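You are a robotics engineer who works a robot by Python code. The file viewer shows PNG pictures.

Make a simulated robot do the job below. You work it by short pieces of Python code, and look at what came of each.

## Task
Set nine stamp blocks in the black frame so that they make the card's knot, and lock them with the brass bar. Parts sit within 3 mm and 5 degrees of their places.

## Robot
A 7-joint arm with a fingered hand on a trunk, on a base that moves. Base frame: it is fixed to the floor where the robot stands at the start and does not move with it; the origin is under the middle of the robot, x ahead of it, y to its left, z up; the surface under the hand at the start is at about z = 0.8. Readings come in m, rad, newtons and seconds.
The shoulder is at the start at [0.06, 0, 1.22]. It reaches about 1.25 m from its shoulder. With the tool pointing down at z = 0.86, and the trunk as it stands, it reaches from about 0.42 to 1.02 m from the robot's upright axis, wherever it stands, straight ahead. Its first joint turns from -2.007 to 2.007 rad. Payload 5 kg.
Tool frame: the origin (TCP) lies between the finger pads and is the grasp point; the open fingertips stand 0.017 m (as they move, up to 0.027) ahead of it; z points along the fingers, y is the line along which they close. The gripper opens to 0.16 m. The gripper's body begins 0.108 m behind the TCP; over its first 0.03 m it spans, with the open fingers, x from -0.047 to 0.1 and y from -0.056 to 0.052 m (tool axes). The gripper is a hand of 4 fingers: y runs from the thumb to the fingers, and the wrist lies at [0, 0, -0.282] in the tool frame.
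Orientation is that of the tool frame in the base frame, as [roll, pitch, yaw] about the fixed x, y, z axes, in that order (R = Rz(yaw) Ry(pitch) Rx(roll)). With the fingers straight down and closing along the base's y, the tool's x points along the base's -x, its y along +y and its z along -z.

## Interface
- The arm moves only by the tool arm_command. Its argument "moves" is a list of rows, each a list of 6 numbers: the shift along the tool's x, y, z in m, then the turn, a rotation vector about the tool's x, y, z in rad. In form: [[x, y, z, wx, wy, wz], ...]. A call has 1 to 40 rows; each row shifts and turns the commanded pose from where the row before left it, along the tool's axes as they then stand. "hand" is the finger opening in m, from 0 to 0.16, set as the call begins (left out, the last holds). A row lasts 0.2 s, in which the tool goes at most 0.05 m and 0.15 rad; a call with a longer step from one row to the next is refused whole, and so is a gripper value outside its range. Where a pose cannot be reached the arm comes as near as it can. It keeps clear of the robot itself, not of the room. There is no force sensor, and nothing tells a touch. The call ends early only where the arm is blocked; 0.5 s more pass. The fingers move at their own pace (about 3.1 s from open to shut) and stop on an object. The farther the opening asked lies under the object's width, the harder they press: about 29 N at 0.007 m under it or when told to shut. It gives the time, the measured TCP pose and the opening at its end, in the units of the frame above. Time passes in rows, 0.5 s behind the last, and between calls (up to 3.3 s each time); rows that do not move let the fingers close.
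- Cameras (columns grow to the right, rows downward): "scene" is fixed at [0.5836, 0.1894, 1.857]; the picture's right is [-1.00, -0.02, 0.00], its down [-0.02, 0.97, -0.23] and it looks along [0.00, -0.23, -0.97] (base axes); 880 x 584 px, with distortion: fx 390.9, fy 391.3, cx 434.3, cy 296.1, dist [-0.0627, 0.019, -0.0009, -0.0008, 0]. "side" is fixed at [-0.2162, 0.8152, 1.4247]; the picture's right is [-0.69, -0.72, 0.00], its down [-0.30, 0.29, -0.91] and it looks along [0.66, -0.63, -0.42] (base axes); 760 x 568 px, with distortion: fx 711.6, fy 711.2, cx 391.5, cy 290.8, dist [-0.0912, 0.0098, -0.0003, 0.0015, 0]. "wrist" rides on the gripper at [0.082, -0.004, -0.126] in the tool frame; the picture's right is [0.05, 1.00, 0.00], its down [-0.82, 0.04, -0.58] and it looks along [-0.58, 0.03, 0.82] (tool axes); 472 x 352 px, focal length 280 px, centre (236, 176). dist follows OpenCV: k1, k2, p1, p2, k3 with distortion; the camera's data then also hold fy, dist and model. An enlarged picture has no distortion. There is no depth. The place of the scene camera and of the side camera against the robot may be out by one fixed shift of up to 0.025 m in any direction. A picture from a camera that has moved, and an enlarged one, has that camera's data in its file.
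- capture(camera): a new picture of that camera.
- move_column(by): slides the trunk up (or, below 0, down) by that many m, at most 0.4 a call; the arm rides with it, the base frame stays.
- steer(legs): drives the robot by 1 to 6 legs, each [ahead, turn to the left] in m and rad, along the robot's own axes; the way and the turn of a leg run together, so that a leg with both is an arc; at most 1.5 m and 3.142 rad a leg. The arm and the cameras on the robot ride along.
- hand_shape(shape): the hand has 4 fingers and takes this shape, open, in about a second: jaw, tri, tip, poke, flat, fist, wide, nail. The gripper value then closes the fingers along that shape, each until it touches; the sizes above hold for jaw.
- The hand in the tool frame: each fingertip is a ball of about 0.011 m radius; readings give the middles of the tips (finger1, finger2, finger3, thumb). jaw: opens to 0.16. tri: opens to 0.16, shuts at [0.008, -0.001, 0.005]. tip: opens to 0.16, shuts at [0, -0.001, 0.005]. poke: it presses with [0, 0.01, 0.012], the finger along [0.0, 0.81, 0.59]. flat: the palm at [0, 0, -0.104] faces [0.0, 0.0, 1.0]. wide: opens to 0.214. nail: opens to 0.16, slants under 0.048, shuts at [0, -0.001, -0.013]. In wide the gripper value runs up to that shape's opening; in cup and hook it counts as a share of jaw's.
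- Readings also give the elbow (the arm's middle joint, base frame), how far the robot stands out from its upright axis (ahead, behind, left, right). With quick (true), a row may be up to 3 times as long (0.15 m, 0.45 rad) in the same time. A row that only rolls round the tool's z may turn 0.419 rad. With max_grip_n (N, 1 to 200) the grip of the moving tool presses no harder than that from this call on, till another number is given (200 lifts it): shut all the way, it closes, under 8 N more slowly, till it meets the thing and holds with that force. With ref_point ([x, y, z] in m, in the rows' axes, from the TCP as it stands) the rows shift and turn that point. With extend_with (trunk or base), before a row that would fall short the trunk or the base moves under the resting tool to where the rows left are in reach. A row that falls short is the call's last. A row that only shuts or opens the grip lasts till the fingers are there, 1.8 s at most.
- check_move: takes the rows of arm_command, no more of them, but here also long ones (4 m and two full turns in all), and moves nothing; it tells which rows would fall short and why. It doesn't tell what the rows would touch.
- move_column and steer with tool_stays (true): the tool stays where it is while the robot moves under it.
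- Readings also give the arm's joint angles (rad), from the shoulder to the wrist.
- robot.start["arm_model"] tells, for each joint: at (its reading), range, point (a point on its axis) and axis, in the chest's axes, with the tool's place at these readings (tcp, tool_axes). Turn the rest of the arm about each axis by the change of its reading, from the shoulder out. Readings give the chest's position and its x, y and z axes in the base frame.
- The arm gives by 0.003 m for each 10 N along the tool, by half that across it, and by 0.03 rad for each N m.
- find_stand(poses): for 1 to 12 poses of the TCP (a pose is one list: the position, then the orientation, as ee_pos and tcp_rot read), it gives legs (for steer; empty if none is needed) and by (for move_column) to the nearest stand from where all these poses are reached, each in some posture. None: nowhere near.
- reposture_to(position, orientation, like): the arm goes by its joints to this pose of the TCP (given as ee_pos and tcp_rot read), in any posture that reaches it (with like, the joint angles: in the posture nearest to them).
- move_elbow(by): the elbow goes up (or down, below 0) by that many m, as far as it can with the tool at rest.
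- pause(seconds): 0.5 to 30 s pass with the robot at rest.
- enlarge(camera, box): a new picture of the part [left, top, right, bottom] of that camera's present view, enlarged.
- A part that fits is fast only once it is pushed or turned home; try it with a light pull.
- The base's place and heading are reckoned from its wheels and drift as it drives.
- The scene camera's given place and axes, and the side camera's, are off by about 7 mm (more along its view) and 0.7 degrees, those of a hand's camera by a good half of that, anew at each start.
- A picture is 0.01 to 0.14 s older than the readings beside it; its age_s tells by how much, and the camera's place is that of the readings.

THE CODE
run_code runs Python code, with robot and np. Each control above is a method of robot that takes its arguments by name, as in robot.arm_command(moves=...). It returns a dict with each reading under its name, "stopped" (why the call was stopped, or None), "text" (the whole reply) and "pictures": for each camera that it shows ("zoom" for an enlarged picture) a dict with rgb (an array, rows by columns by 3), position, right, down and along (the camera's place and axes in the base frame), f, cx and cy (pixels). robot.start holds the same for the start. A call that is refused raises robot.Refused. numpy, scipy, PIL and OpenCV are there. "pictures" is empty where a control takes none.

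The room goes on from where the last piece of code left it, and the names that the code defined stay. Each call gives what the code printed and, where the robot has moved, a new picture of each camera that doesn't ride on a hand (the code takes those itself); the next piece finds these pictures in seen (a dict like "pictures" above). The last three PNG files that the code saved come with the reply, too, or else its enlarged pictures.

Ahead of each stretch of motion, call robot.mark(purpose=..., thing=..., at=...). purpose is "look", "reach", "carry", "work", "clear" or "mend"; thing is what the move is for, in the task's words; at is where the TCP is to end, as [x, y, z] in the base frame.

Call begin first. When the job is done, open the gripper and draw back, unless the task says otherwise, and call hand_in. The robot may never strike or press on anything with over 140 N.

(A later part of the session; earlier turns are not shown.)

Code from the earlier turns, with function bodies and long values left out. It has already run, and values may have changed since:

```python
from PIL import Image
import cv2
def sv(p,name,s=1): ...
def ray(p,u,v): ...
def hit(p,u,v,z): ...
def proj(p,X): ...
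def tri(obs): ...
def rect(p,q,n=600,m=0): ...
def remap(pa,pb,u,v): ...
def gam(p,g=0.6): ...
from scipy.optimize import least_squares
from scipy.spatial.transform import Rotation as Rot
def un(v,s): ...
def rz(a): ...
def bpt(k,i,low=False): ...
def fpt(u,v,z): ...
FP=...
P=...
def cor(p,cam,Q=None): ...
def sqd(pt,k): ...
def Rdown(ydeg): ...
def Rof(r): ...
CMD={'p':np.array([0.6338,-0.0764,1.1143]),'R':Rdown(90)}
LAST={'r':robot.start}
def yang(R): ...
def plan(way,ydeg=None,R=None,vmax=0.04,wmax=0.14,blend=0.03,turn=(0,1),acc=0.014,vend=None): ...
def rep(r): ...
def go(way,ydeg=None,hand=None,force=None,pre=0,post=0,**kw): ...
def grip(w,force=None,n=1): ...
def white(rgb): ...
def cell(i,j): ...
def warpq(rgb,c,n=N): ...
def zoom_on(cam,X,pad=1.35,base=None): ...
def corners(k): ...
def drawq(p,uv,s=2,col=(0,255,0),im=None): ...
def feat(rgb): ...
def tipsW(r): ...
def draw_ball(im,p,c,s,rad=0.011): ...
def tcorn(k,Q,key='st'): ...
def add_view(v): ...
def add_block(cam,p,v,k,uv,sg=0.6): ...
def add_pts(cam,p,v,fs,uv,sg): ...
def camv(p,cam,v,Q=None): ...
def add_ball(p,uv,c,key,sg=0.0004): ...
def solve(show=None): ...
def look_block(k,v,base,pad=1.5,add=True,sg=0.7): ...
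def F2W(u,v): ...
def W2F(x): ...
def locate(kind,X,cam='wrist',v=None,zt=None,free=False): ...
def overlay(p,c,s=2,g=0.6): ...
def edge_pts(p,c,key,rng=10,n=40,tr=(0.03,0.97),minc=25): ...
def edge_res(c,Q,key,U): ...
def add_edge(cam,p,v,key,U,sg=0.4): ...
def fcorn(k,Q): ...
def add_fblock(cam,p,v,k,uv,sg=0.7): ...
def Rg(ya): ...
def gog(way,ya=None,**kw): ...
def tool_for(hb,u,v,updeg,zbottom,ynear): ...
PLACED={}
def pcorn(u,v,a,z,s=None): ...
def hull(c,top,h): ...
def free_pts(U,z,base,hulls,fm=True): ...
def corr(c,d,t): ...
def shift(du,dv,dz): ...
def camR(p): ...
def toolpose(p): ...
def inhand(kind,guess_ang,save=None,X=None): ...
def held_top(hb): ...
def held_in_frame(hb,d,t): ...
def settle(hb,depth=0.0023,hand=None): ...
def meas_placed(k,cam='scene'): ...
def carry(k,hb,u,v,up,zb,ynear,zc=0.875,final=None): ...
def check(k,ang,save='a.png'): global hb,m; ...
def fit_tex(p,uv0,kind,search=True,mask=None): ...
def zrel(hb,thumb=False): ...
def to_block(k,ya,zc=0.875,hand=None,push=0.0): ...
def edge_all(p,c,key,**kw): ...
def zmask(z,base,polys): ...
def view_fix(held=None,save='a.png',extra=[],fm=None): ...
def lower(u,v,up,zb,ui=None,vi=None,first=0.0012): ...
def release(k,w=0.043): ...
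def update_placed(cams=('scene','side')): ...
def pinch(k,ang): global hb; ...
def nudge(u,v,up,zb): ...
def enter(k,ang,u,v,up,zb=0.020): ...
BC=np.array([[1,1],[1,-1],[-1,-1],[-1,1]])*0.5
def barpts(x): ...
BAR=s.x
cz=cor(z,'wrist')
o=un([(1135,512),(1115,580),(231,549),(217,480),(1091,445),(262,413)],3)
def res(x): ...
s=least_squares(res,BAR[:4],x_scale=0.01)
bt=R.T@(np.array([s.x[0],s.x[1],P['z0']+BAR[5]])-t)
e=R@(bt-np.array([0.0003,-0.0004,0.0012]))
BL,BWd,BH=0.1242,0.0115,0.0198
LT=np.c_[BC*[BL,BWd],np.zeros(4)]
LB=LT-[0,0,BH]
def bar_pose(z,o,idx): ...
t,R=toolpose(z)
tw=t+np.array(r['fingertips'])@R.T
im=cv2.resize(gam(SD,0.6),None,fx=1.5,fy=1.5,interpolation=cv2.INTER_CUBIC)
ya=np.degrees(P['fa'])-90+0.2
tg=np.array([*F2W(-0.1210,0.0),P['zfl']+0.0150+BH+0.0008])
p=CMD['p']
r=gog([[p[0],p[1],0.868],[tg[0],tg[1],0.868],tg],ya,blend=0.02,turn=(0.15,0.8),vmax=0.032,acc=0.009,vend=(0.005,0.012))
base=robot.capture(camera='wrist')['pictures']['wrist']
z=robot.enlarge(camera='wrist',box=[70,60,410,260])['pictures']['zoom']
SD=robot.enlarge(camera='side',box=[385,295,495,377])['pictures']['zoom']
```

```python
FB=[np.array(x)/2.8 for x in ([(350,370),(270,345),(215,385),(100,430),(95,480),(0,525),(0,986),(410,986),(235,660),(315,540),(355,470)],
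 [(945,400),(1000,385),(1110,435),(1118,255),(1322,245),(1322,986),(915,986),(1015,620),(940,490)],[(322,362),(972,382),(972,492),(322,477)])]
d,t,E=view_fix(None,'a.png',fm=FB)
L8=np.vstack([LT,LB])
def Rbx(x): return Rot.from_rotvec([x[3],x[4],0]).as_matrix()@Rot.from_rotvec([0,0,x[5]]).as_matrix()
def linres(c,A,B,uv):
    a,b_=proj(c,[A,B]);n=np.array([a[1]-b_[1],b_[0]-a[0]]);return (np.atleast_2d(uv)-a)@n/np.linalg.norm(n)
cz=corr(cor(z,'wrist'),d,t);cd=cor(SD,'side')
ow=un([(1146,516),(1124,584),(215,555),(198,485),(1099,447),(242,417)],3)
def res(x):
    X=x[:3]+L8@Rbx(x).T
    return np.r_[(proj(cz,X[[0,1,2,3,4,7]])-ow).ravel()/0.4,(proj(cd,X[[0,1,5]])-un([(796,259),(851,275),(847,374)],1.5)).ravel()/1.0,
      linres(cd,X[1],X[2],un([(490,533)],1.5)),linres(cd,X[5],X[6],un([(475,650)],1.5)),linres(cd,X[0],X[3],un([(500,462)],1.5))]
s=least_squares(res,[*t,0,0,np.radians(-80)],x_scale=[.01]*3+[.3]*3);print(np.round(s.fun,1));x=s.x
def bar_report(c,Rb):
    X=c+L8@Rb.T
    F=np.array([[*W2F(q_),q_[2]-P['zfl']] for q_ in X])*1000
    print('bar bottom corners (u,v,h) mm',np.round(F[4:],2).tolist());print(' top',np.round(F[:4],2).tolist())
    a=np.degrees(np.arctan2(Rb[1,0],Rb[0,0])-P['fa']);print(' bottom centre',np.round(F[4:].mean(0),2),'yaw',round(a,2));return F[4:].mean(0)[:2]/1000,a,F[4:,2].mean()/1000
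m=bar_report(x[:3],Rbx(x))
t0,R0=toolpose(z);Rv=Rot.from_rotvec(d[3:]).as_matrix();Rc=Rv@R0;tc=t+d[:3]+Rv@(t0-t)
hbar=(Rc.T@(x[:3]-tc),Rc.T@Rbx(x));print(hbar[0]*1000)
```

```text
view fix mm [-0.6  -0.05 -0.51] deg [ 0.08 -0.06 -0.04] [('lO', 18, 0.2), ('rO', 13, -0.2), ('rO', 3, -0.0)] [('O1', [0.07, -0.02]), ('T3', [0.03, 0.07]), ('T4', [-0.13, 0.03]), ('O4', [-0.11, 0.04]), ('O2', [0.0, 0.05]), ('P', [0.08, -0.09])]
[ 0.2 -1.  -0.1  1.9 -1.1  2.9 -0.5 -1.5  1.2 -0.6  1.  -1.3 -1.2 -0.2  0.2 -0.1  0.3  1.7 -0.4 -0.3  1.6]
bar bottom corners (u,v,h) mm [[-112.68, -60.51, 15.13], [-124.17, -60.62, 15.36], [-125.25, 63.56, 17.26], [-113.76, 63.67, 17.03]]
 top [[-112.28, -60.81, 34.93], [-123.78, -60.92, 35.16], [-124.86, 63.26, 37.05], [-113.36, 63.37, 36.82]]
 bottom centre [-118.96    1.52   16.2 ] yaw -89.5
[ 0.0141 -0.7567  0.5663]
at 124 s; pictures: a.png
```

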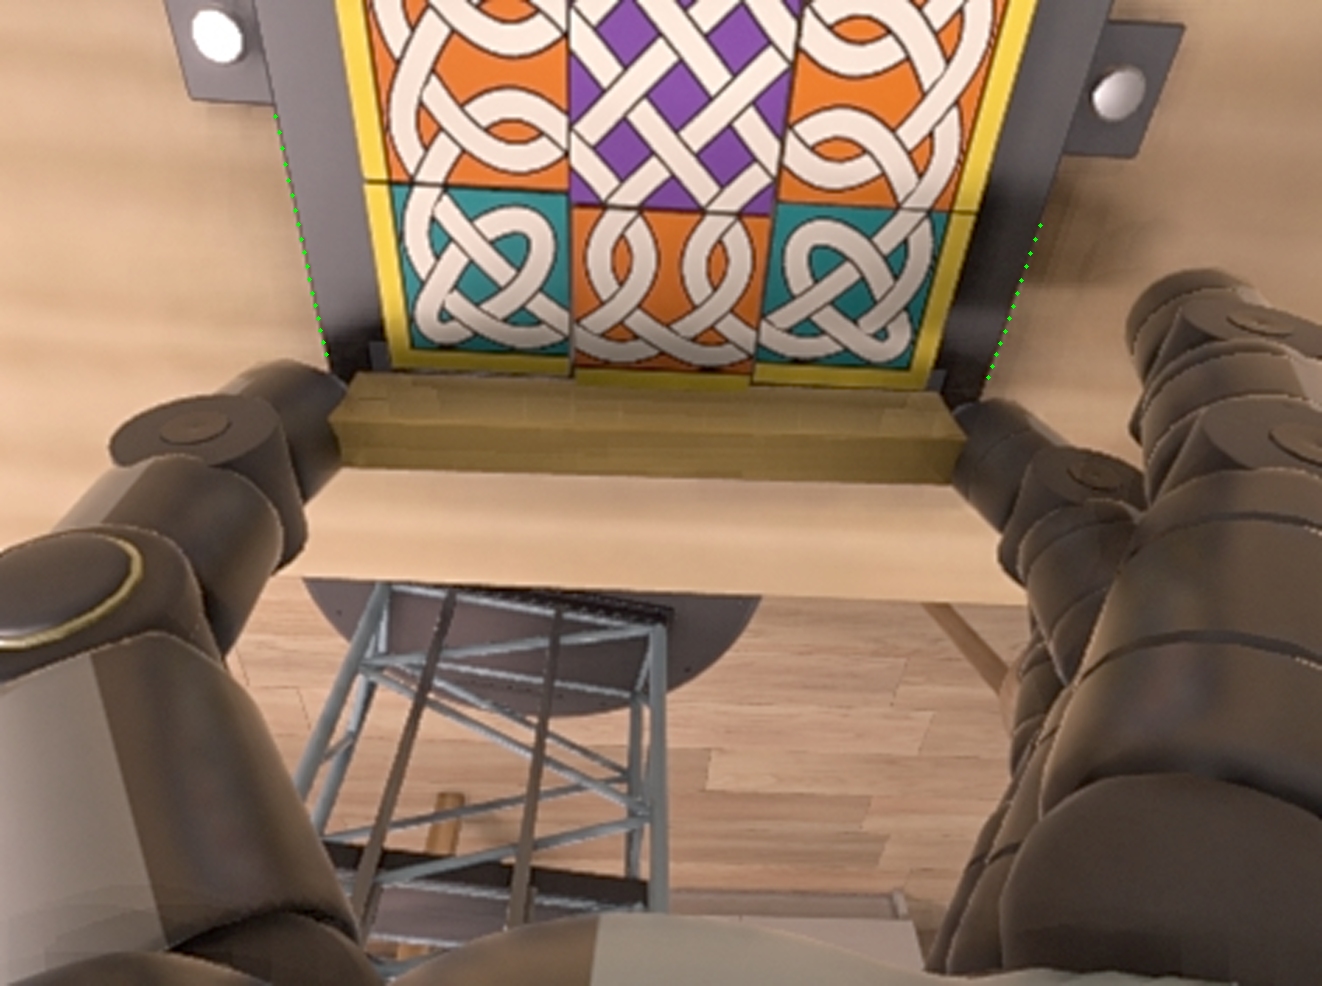

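```python
TH=np.radians(1.75)
robot.mark(purpose='work',thing='brass bar',at=[*map(float,F2W(-0.1145,0)),0.838])
du,dv=-0.1143-m[0][0],0.0-m[0][1]
r=gog([shift(0.001,dv,0.0142-m[2]),shift(du,dv,0.0140-m[2])],yang(CMD['R'])+(-90-m[1]),blend=0.001,turn=(0,0.4),vmax=0.002,acc=0.004)
def bar_now(save=True):
    global zW,zD
    d,t,E=view_fix(None,None,fm=FB)
    zW=[robot.enlarge(camera='wrist',box=b_)['pictures']['zoom'] for b_ in ([95,105,195,180],[275,110,375,185])]
    zD=robot.enlarge(camera='side',box=[405,305,490,369])['pictures']['zoom']
    t0,R0=toolpose(zW[0]);Rv=Rot.from_rotvec(d[3:]).as_matrix();Rc=Rv@R0;tc=t+d[:3]+Rv@(t0-t)
    c=tc+Rc@hbar[0];Rb=Rc@hbar[1];mm=bar_report(c,Rb);X=c+L8@Rb.T
    def dr(z,cc,s):
        im=cv2.resize(gam(z,0.55),None,fx=s,fy=s,interpolation=cv2.INTER_CUBIC)
        for u in proj(cc,X): cv2.circle(im,tuple(np.int32(np.round(((u+.5)*s-.5)*16))),32,(0,255,0),-1,cv2.LINE_AA,4)
        for n in ('n1L','n2L','n3L','n1R','n2R','n3R'):
            u=proj(cc,fpt(*FP[n])(P))[0];cv2.circle(im,tuple(np.int32(np.round(((u+.5)*s-.5)*16))),28,(255,0,0),-1,cv2.LINE_AA,4)
        return im
    sv(np.hstack([dr(z,corr(cor(z,'wrist'),d,t),1.5) for z in zW]),'a.png');sv(dr(zD,cor(zD,'side'),1.7),'b.png')
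    return mm,d,t
for k in ('P','O2','T4'): PL_=PLACED.pop(k);globals().setdefault('OLD',{})[k]=PL_
m,d,t=bar_now()
```

```text
4 rows
t 124.6 stop None pos [0.5248, -0.0221, 0.8379] err mm [ 1.6 -0.5  1.3] rot err deg [-0.02 -0.24  0.1 ] grip 0.1276
  tips [[0.0297, 0.0972, 0.0042], [-0.0001, 0.0693, 0.0072], [-0.03, 0.0979, 0.004], [-0.0001, -0.0727, 0.0039]] j [-0.138, 0.717, -0.183, 2.299, 0.635, 0.152, 0.768]
view fix mm [-0.02 -2.26 -0.33] deg [ 0.29 -0.05  0.13] [('lB', 5, -2.5), ('rO', 18, -0.0), ('lB', 4, -2.9), ('rO', 4, -0.1)] [('O1', [0.08, -0.1]), ('T3', [-0.07, 0.06]), ('O4', [0.02, 0.05])]
bar bottom corners (u,v,h) mm [[-108.74, -63.25, 13.05], [-120.23, -63.23, 13.21], [-120.03, 60.97, 13.22], [-108.53, 60.95, 13.05]]
 top [[-108.46, -63.25, 32.84], [-119.96, -63.24, 33.0], [-119.75, 60.96, 33.01], [-108.25, 60.94, 32.85]]
 bottom centre [-114.38   -1.14   13.13] yaw -90.1
at 125 s; pictures: scene, side, a.png, b.png
```

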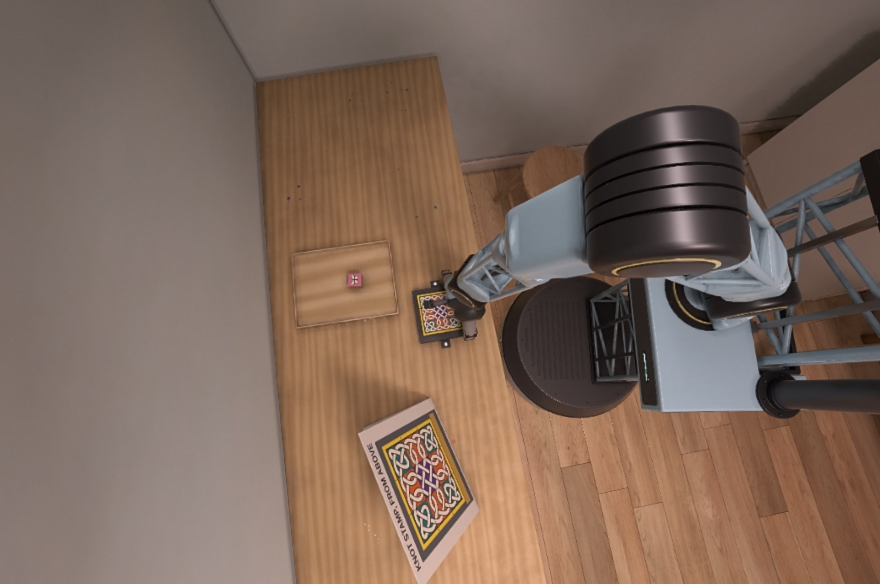

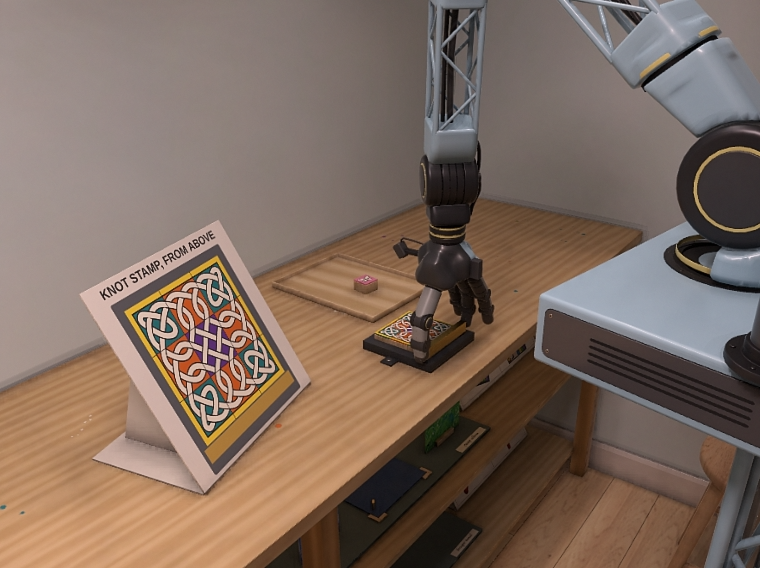

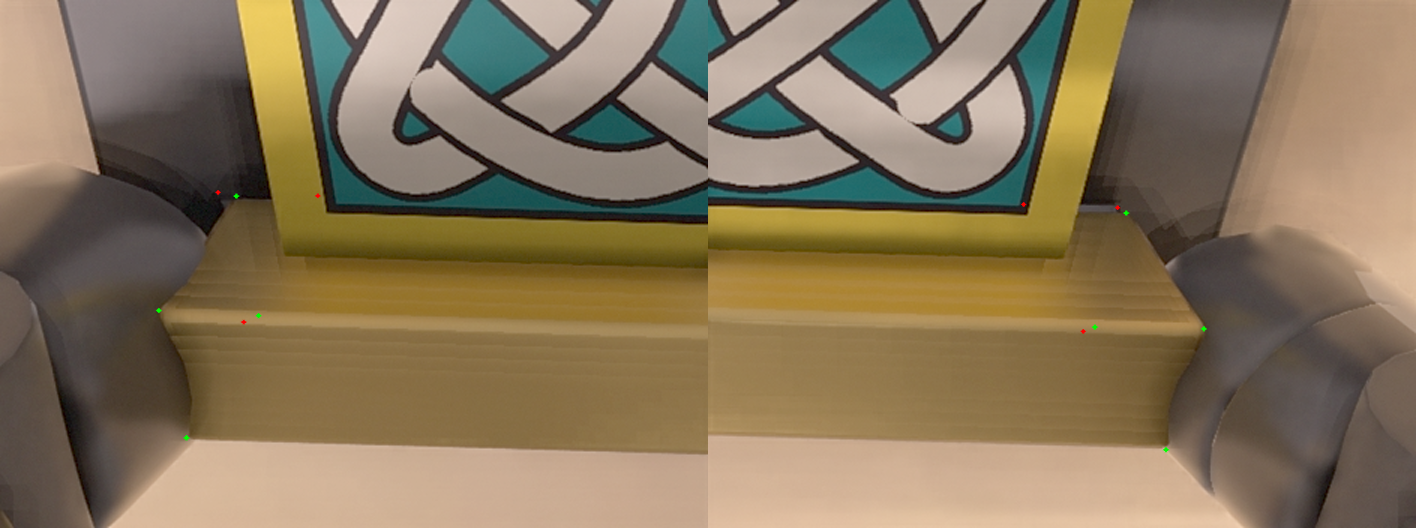

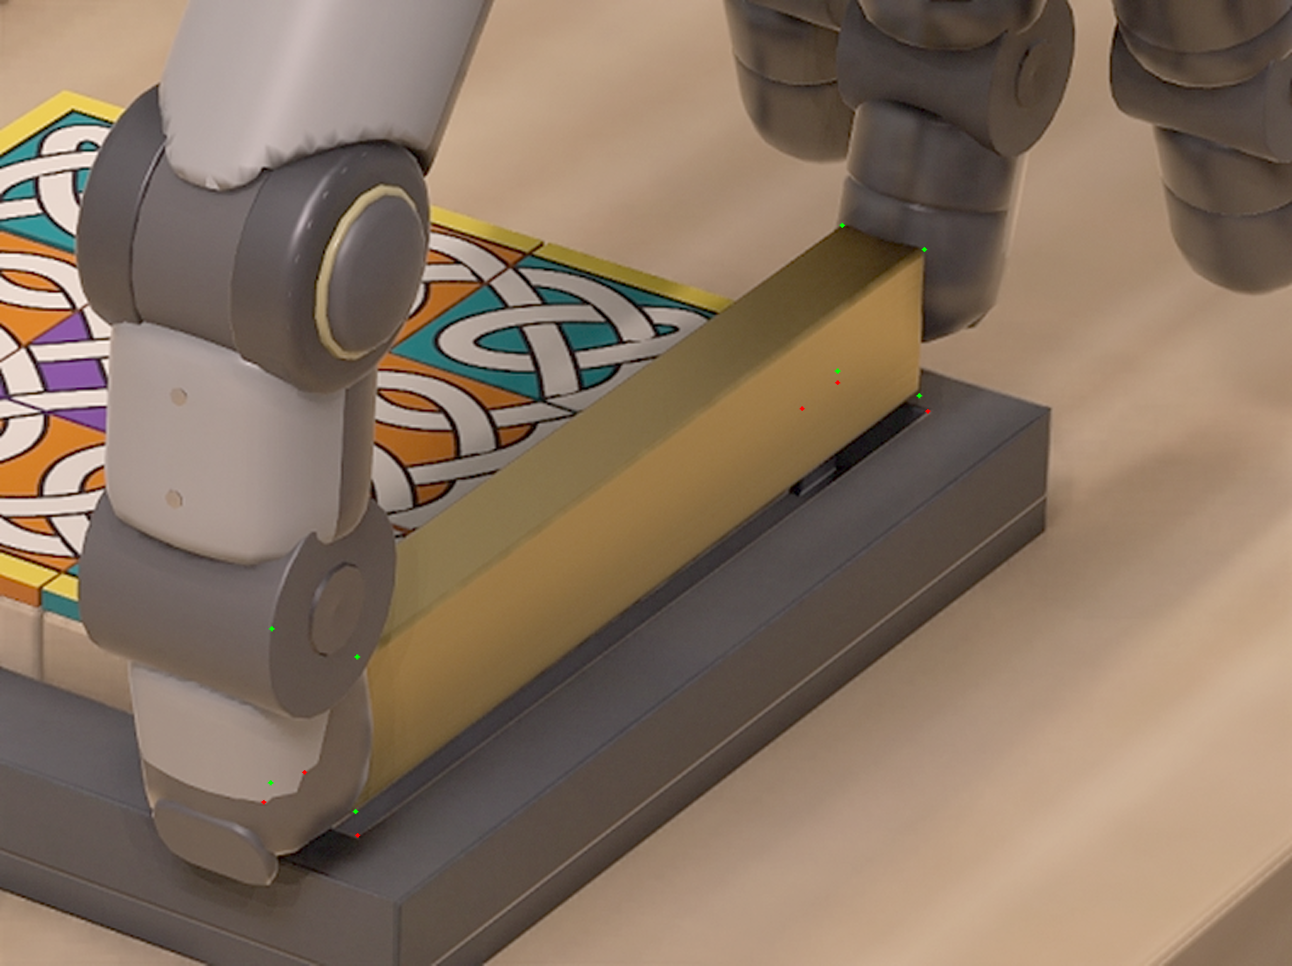

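```python
for k,u in (('P',-0.0544),('O2',-0.0905),('T4',-0.0905)): PLACED[k]=(u,OLD[k][1],OLD[k][2])
update_placed(('scene',))
_P=PLACED;PLACED={k:v for k,v in _P.items() if k not in ('P','O2','T4')}
PL_hidden={k:_P[k] for k in ('P','O2','T4')}
robot.mark(purpose='carry',thing='brass bar',at=[*map(float,F2W(-0.1153,0)),0.834])
r=gog([shift(-0.11535-m[0][0],0.0009,-0.0004)],yang(CMD['R'])+(-90-m[1]),acc=0.004)
m,d,t=bar_now()
```

```text
O1 [('scene', 'hidden')]
T1 [('scene', 'hidden')]
T3 [('scene', 'hidden')]
T2 [('scene', 0.1, -17.75, 36.42, np.float64(-0.0))]
O4 [('scene', 0.1, -53.95, 36.4, np.float64(89.8))]
O3 [('scene', 0.1, -17.83, 0.35, np.float64(-0.3))]
P [('scene', 0.1, -54.02, 0.13, np.float64(-90.2))]
O2 [('scene', 'hidden')]
T4 [('scene', 'hidden')]
1 rows
t 125.3 stop None pos [0.5218, -0.0211, 0.8366] err mm [-0.3 -0.2  0.4] rot err deg [-0.02 -0.24 -0.11] grip 0.1276
  tips [[0.0297, 0.0972, 0.0042], [-0.0001, 0.0693, 0.0072], [-0.03, 0.0979, 0.004], [-0.0001, -0.0727, 0.0039]] j [-0.134, 0.719, -0.18, 2.304, 0.635, 0.147, 0.768]
view fix mm [ 1.39  0.22 -1.07] deg [ 0.08 -0.02  0.02] [('lB', 11, 0.5), ('lO', 16, 0.1), ('rO', 14, -0.1), ('lB', 4, -2.2), ('rO', 3, -0.0)] [('O1', [0.05, -0.07]), ('T3', [0.04, 0.12]), ('O4', [-0.05, 0.02])]
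bar bottom corners (u,v,h) mm [[-110.59, -62.62, 12.83], [-122.09, -62.55, 13.0], [-121.34, 61.65, 12.21], [-109.84, 61.58, 12.03]]
 top [[-110.29, -62.5, 32.63], [-121.79, -62.42, 32.8], [-121.04, 61.77, 32.0], [-109.54, 61.7, 31.83]]
 bottom centre [-115.96   -0.49   12.52] yaw -90.34
at 125 s; pictures: scene, side, a.png, b.png
```

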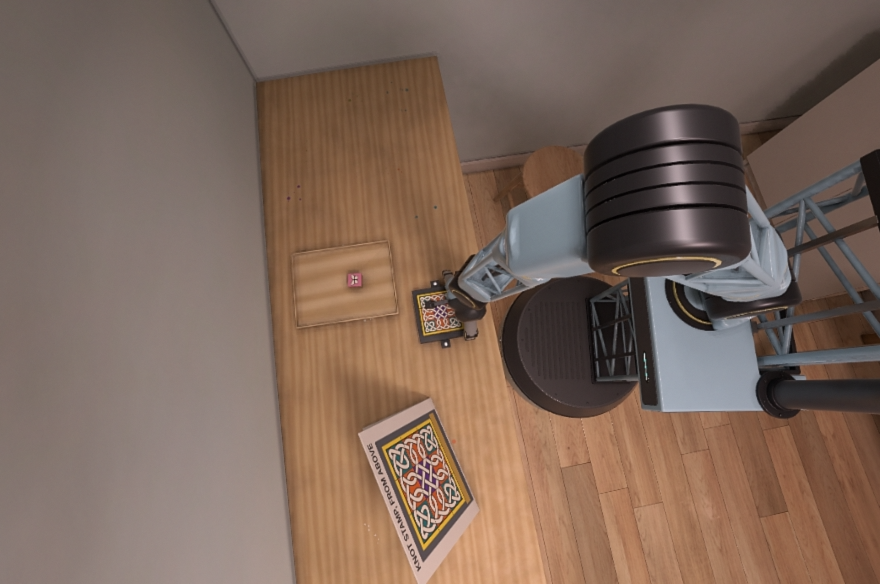

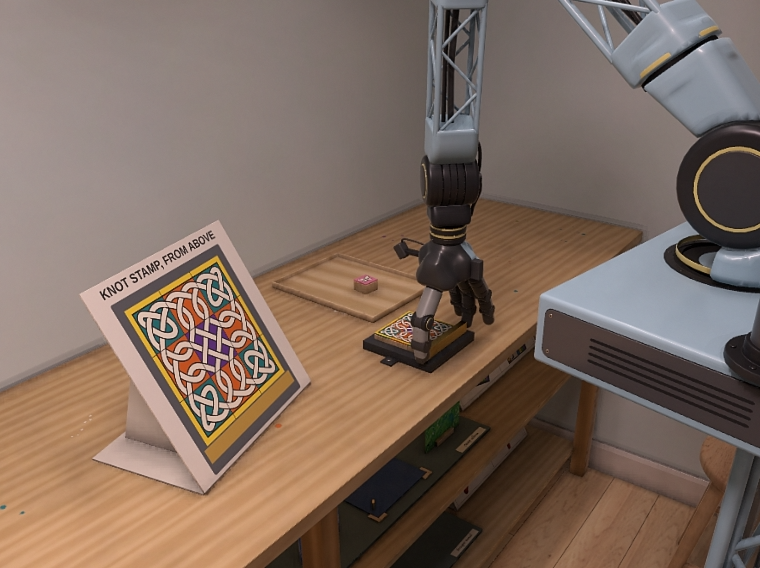

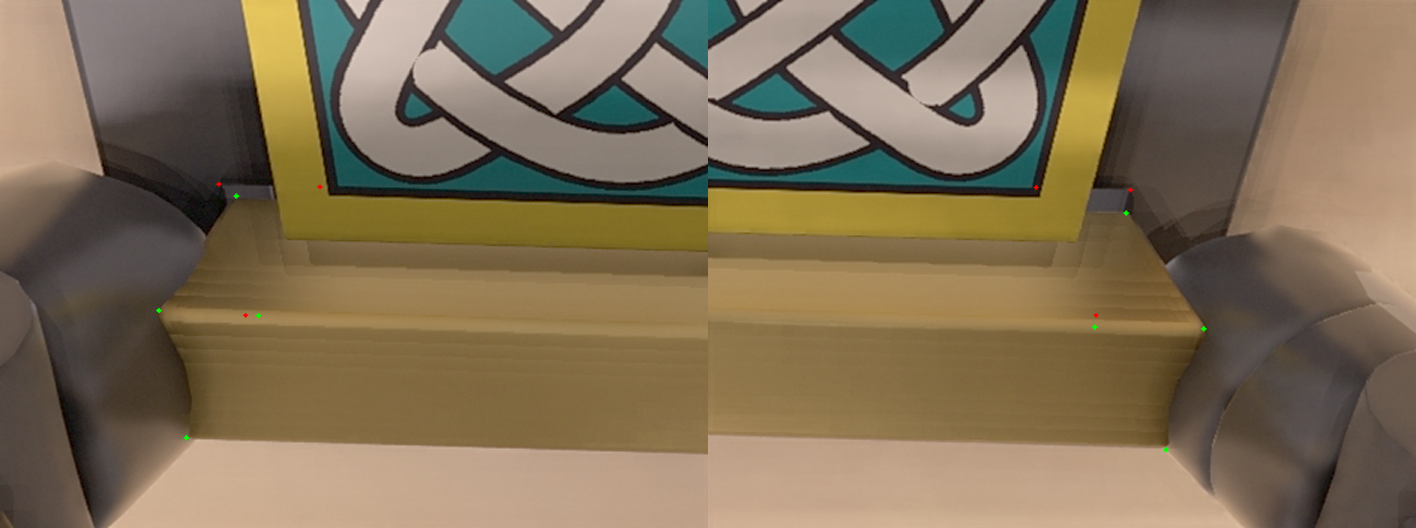

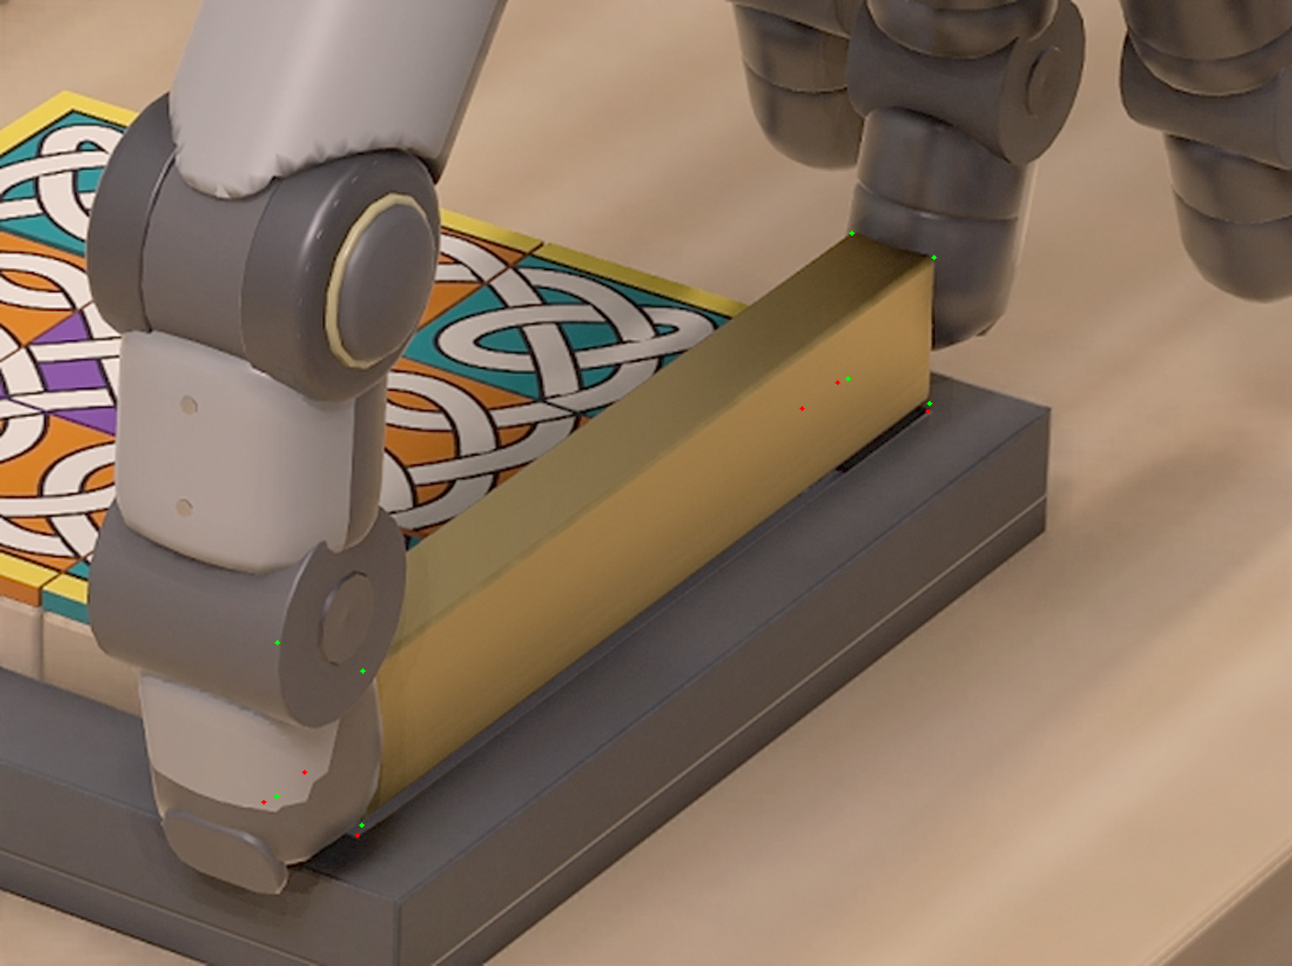

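```python
def bar_corners():
    t0,R0=toolpose(zW[0]);Rv=Rot.from_rotvec(d[3:]).as_matrix();Rc=Rv@R0;tc=t+d[:3]+Rv@(t0-t)
    X=tc+Rc@hbar[0]+L8@(Rc@hbar[1]).T;return np.array([[*W2F(q_),q_[2]-P['zfl']] for q_ in X[4:]])
r=gog([shift(0.0006,0.0002,0)],yang(CMD['R'])+0.27,acc=0.004)
m,d,t=bar_now();Fc=bar_corners()
clear=Fc[:,0].max()<-0.10915 and Fc[:,0].min()>-0.1216 and Fc[:,1].min()>-0.0629 and Fc[:,1].max()<0.0625
print('clear',clear)
if clear:
    r=gog([shift(0,0,0.0096-m[2])],acc=0.003,vmax=0.002)
    m,d,t=bar_now()
```

```text
1 rows
t 125.7 stop None pos [0.5239, -0.02, 0.8365] err mm [1.3 0.6 0.3] rot err deg [ 0.04 -0.23  0.19] grip 0.1276
  tips [[0.0297, 0.0972, 0.0042], [-0.0001, 0.0693, 0.0072], [-0.03, 0.0979, 0.004], [-0.0001, -0.0727, 0.0039]] j [-0.136, 0.719, -0.18, 2.3, 0.632, 0.148, 0.764]
view fix mm [ 1.8  -0.84 -0.27] deg [ 0.1   0.02 -0.07] [('lB', 13, -1.8), ('lO', 14, 0.1), ('rO', 16, -0.1), ('lB', 5, -4.0), ('rO', 3, -0.1)] [('O1', [0.07, -0.05]), ('T3', [0.04, 0.14]), ('O4', [-0.04, 0.0])]
bar bottom corners (u,v,h) mm [[-108.94, -61.73, 12.75], [-120.44, -61.76, 12.92], [-120.8, 62.43, 12.16], [-109.3, 62.47, 11.99]]
 top [[-108.64, -61.61, 32.54], [-120.14, -61.64, 32.72], [-120.5, 62.55, 31.96], [-109.0, 62.59, 31.79]]
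 bottom centre [-114.87    0.35   12.45] yaw -89.83
clear False
at 126 s; pictures: scene, side, a.png, b.png
```

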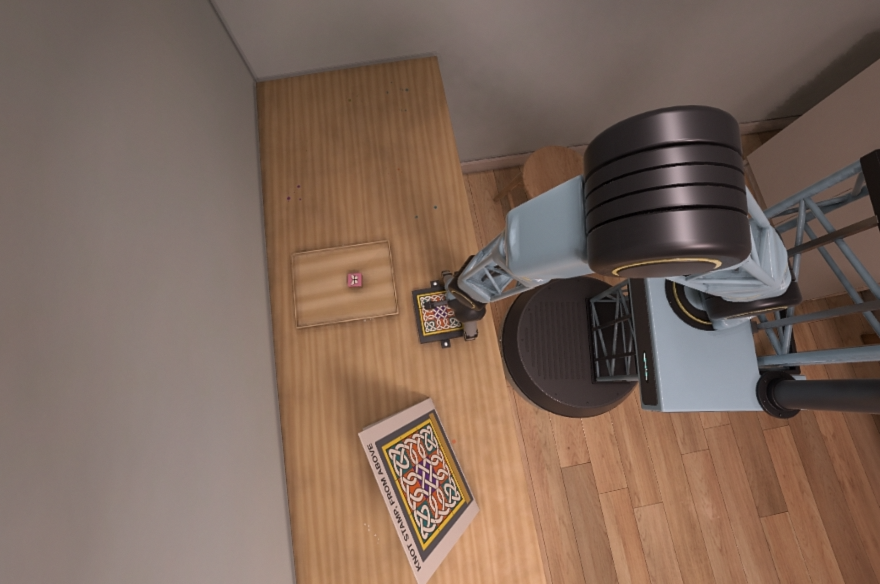

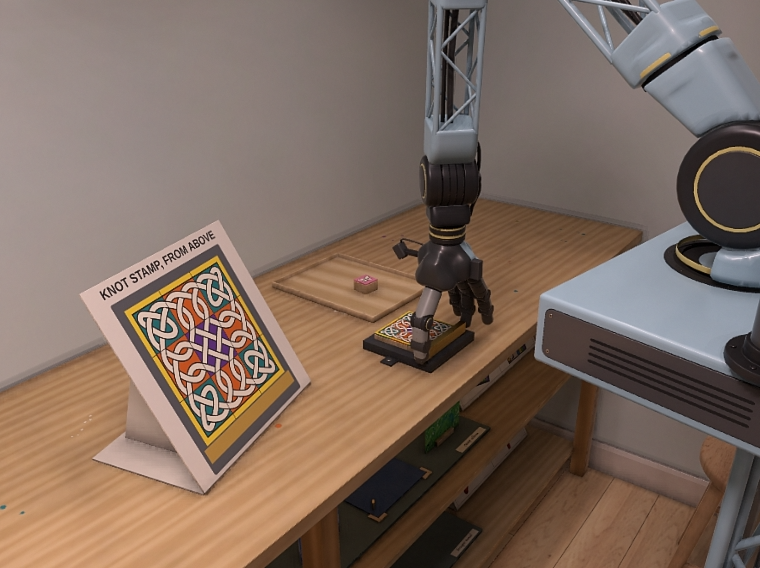

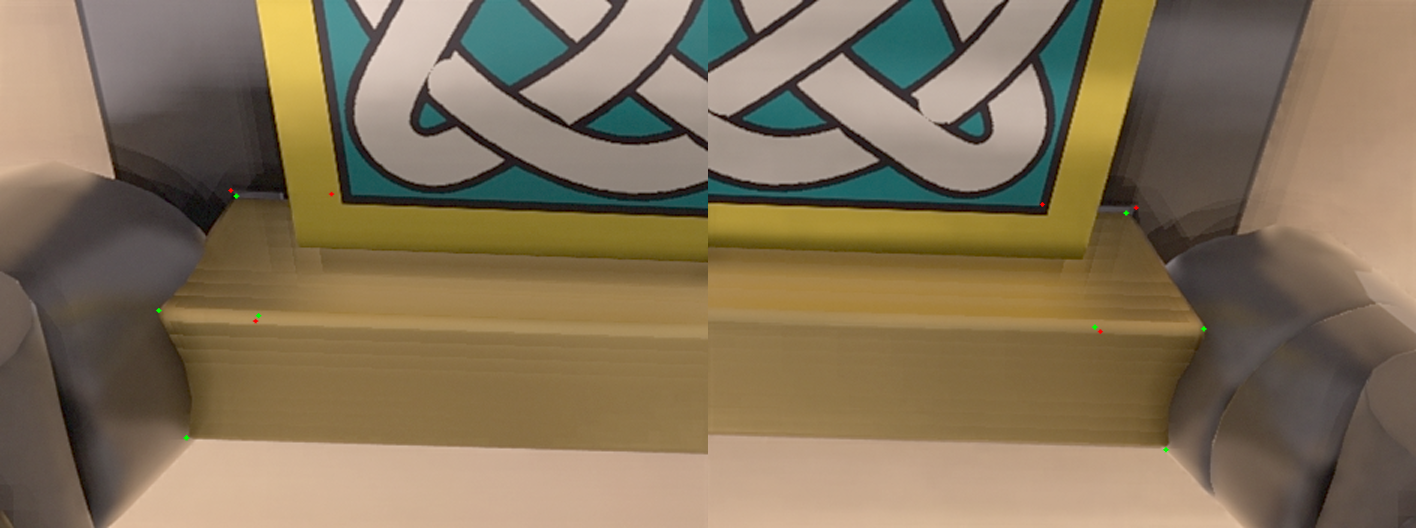

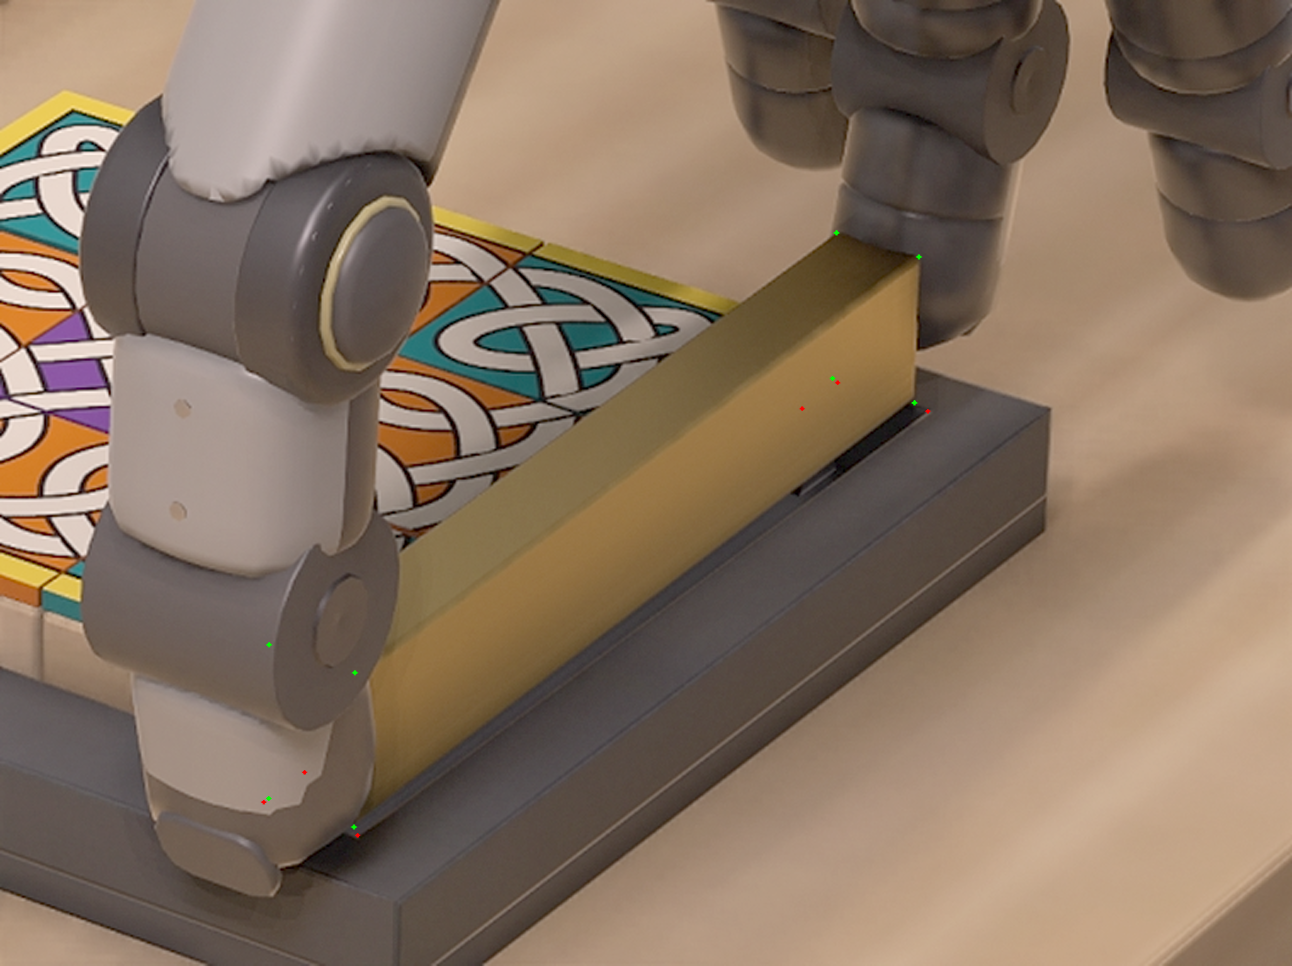

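```python
r=gog([shift(-0.0003,-0.0003,-0.0002),shift(-0.0003,-0.0003,-0.0027)],yang(CMD['R'])-0.08,blend=0.0002,turn=(0,0.2),vmax=0.0008,acc=0.003)
m,d,t=bar_now()
```

```text
4 rows
t 126.8 stop None pos [0.5238, -0.0202, 0.8349] err mm [1.4 0.8 1.4] rot err deg [ 0.04 -0.23  0.1 ] grip 0.1276
  tips [[0.0297, 0.0972, 0.0042], [-0.0001, 0.0693, 0.0072], [-0.03, 0.0979, 0.004], [-0.0001, -0.0727, 0.0039]] j [-0.127, 0.721, -0.173, 2.302, 0.634, 0.145, 0.761]
view fix mm [ 0.33 -0.54  0.09] deg [ 0.03 -0.03 -0.02] [('lB', 11, 0.4), ('lO', 16, 0.1), ('rO', 16, -0.1), ('lB', 5, -0.5), ('rO', 4, -0.0)] [('O1', [0.07, -0.05]), ('T3', [0.03, 0.11]), ('O4', [-0.06, 0.02])]
bar bottom corners (u,v,h) mm [[-109.73, -62.23, 10.89], [-121.23, -62.26, 11.07], [-121.49, 61.94, 10.51], [-110.0, 61.97, 10.33]]
 top [[-109.42, -62.14, 30.69], [-120.92, -62.16, 30.87], [-121.18, 62.03, 30.3], [-109.69, 62.06, 30.12]]
 bottom centre [-115.61   -0.14   10.7 ] yaw -89.88
at 127 s; pictures: scene, side, a.png, b.png
```

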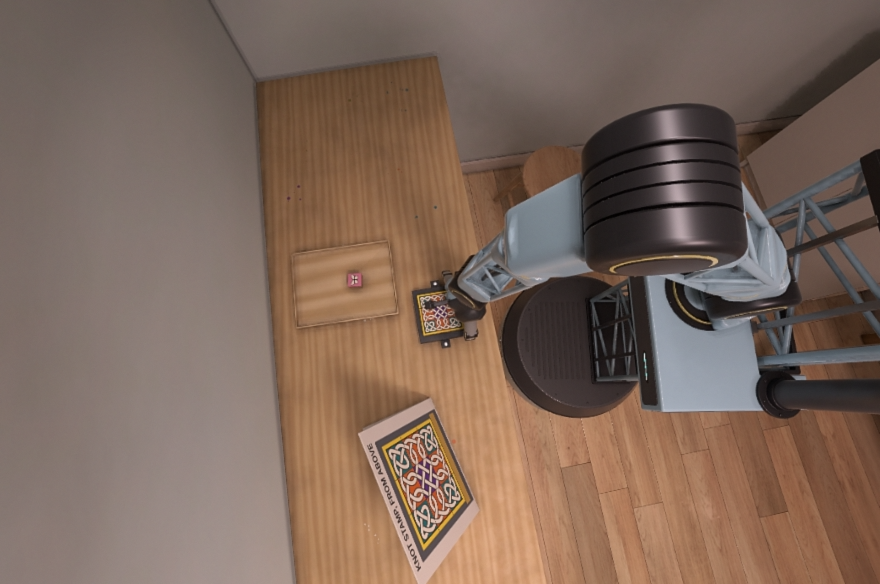

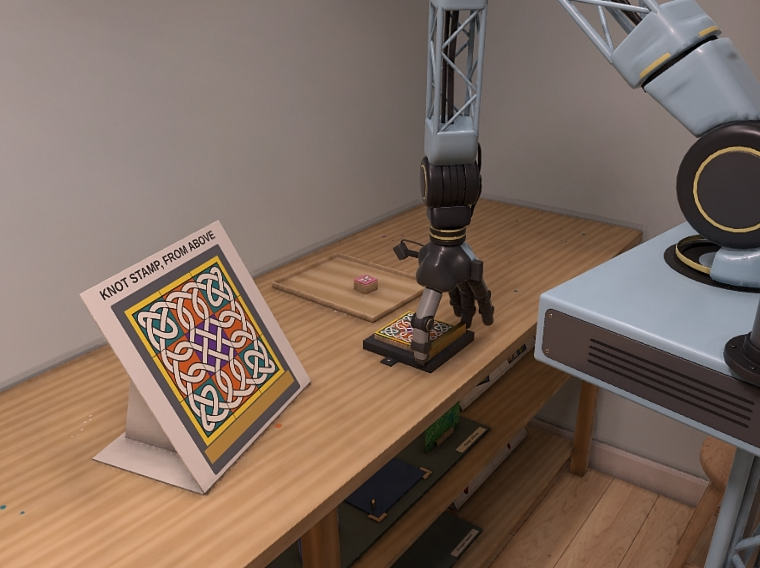

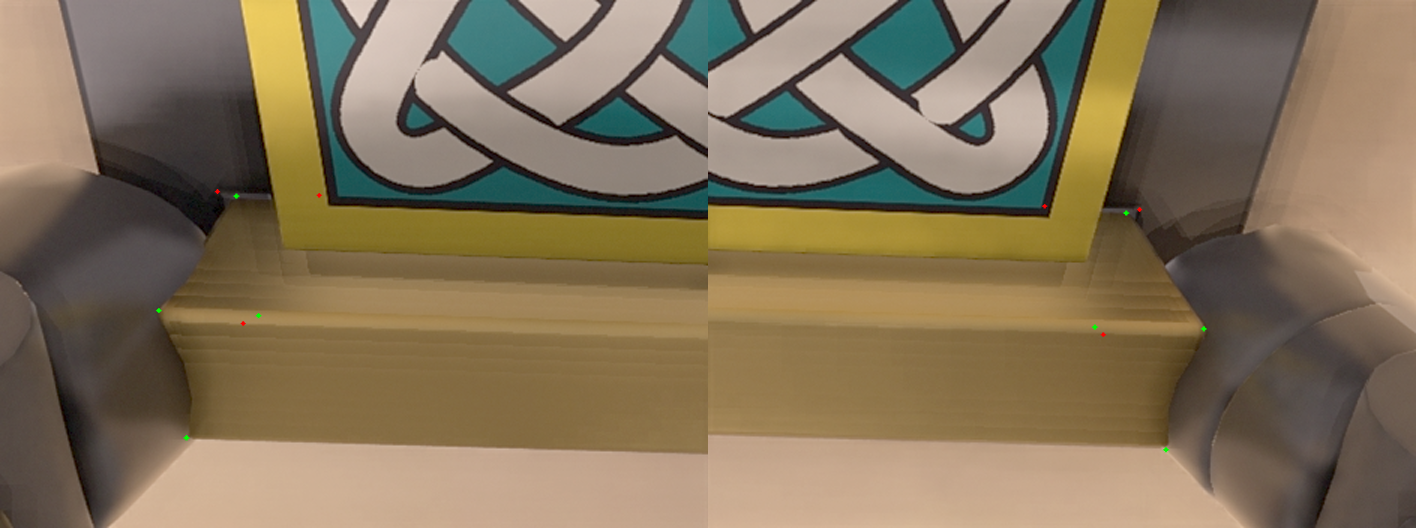

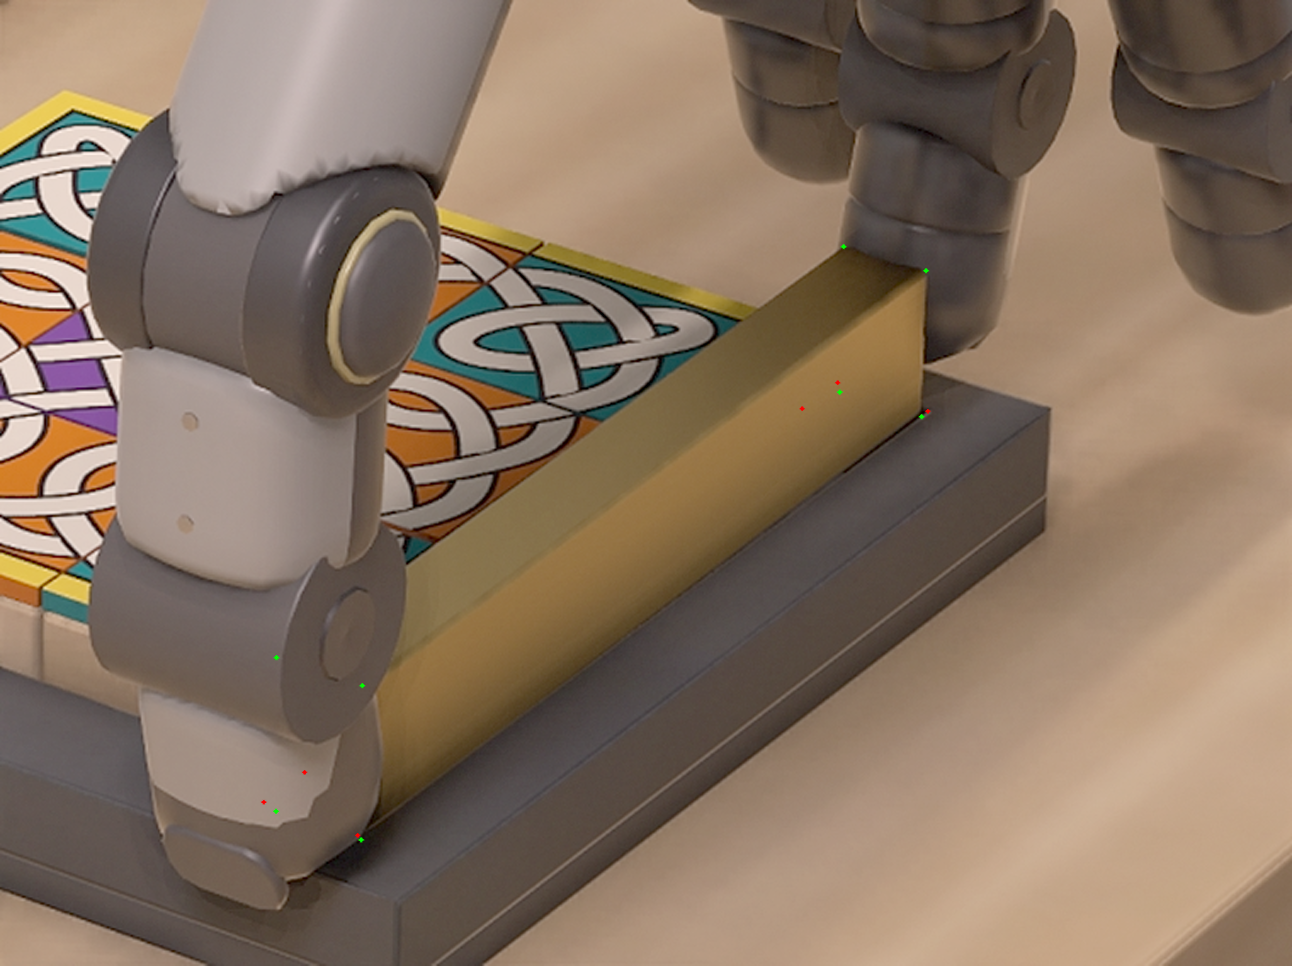

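```python
r=gog([shift(0.0001,0,-0.0018)],vmax=0.001,acc=0.003)
m,d,t=bar_now();Fc=bar_corners()
Image.open('b.png').save('c.png')
if Fc[:,2].max()<0.0104:
    robot.mark(purpose='clear',thing='brass bar',at=[float(x) for x in CMD['p']])
    r=grip(0.131)
    zD=robot.enlarge(camera='side',box=[405,305,490,369])['pictures']['zoom'];sv(gam(zD,0.55),'b.png',1.7)
    z=robot.enlarge(camera='wrist',box=[70,20,410,220])['pictures']['zoom'];sv(gam(z,0.6),'a.png',3)
```

```text
2 rows
t 127.4 stop None pos [0.5227, -0.0208, 0.8343] err mm [0.2 0.1 2.6] rot err deg [ 0.38 -0.17  0.21] grip 0.1276
  tips [[0.0297, 0.0972, 0.0042], [-0.0001, 0.0693, 0.0072], [-0.03, 0.0979, 0.004], [-0.0001, -0.0727, 0.0039]] j [-0.12, 0.723, -0.168, 2.3, 0.634, 0.145, 0.757]
view fix mm [ 0.74 -0.53 -0.59] deg [-0.   -0.03  0.01] [('lB', 12, 0.2), ('lO', 16, 0.1), ('rO', 15, -0.1), ('lB', 5, -1.9), ('rO', 3, -0.1)] [('O1', [0.05, -0.05]), ('T3', [0.03, 0.12]), ('O4', [-0.07, 0.01])]
bar bottom corners (u,v,h) mm [[-109.61, -61.93, 9.69], [-121.11, -61.96, 9.86], [-121.38, 62.24, 9.79], [-109.88, 62.27, 9.61]]
 top [[-109.31, -61.92, 29.49], [-120.81, -61.95, 29.66], [-121.08, 62.25, 29.59], [-109.58, 62.28, 29.41]]
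 bottom centre [-115.5     0.15    9.74] yaw -89.88
t 128.0 stop None pos [0.5228, -0.0207, 0.834] err mm [0.3 0.2 2.3] rot err deg [0.35 0.   0.21] grip 0.1309
  tips [[0.0297, 0.0972, 0.0042], [-0.0001, 0.0714, 0.0064], [-0.03, 0.0979, 0.004], [0.0009, -0.0746, 0.0046]] j [-0.117, 0.724, -0.164, 2.299, 0.634, 0.145, 0.756]
at 128 s; pictures: scene, side, c.png, b.png, a.png
```

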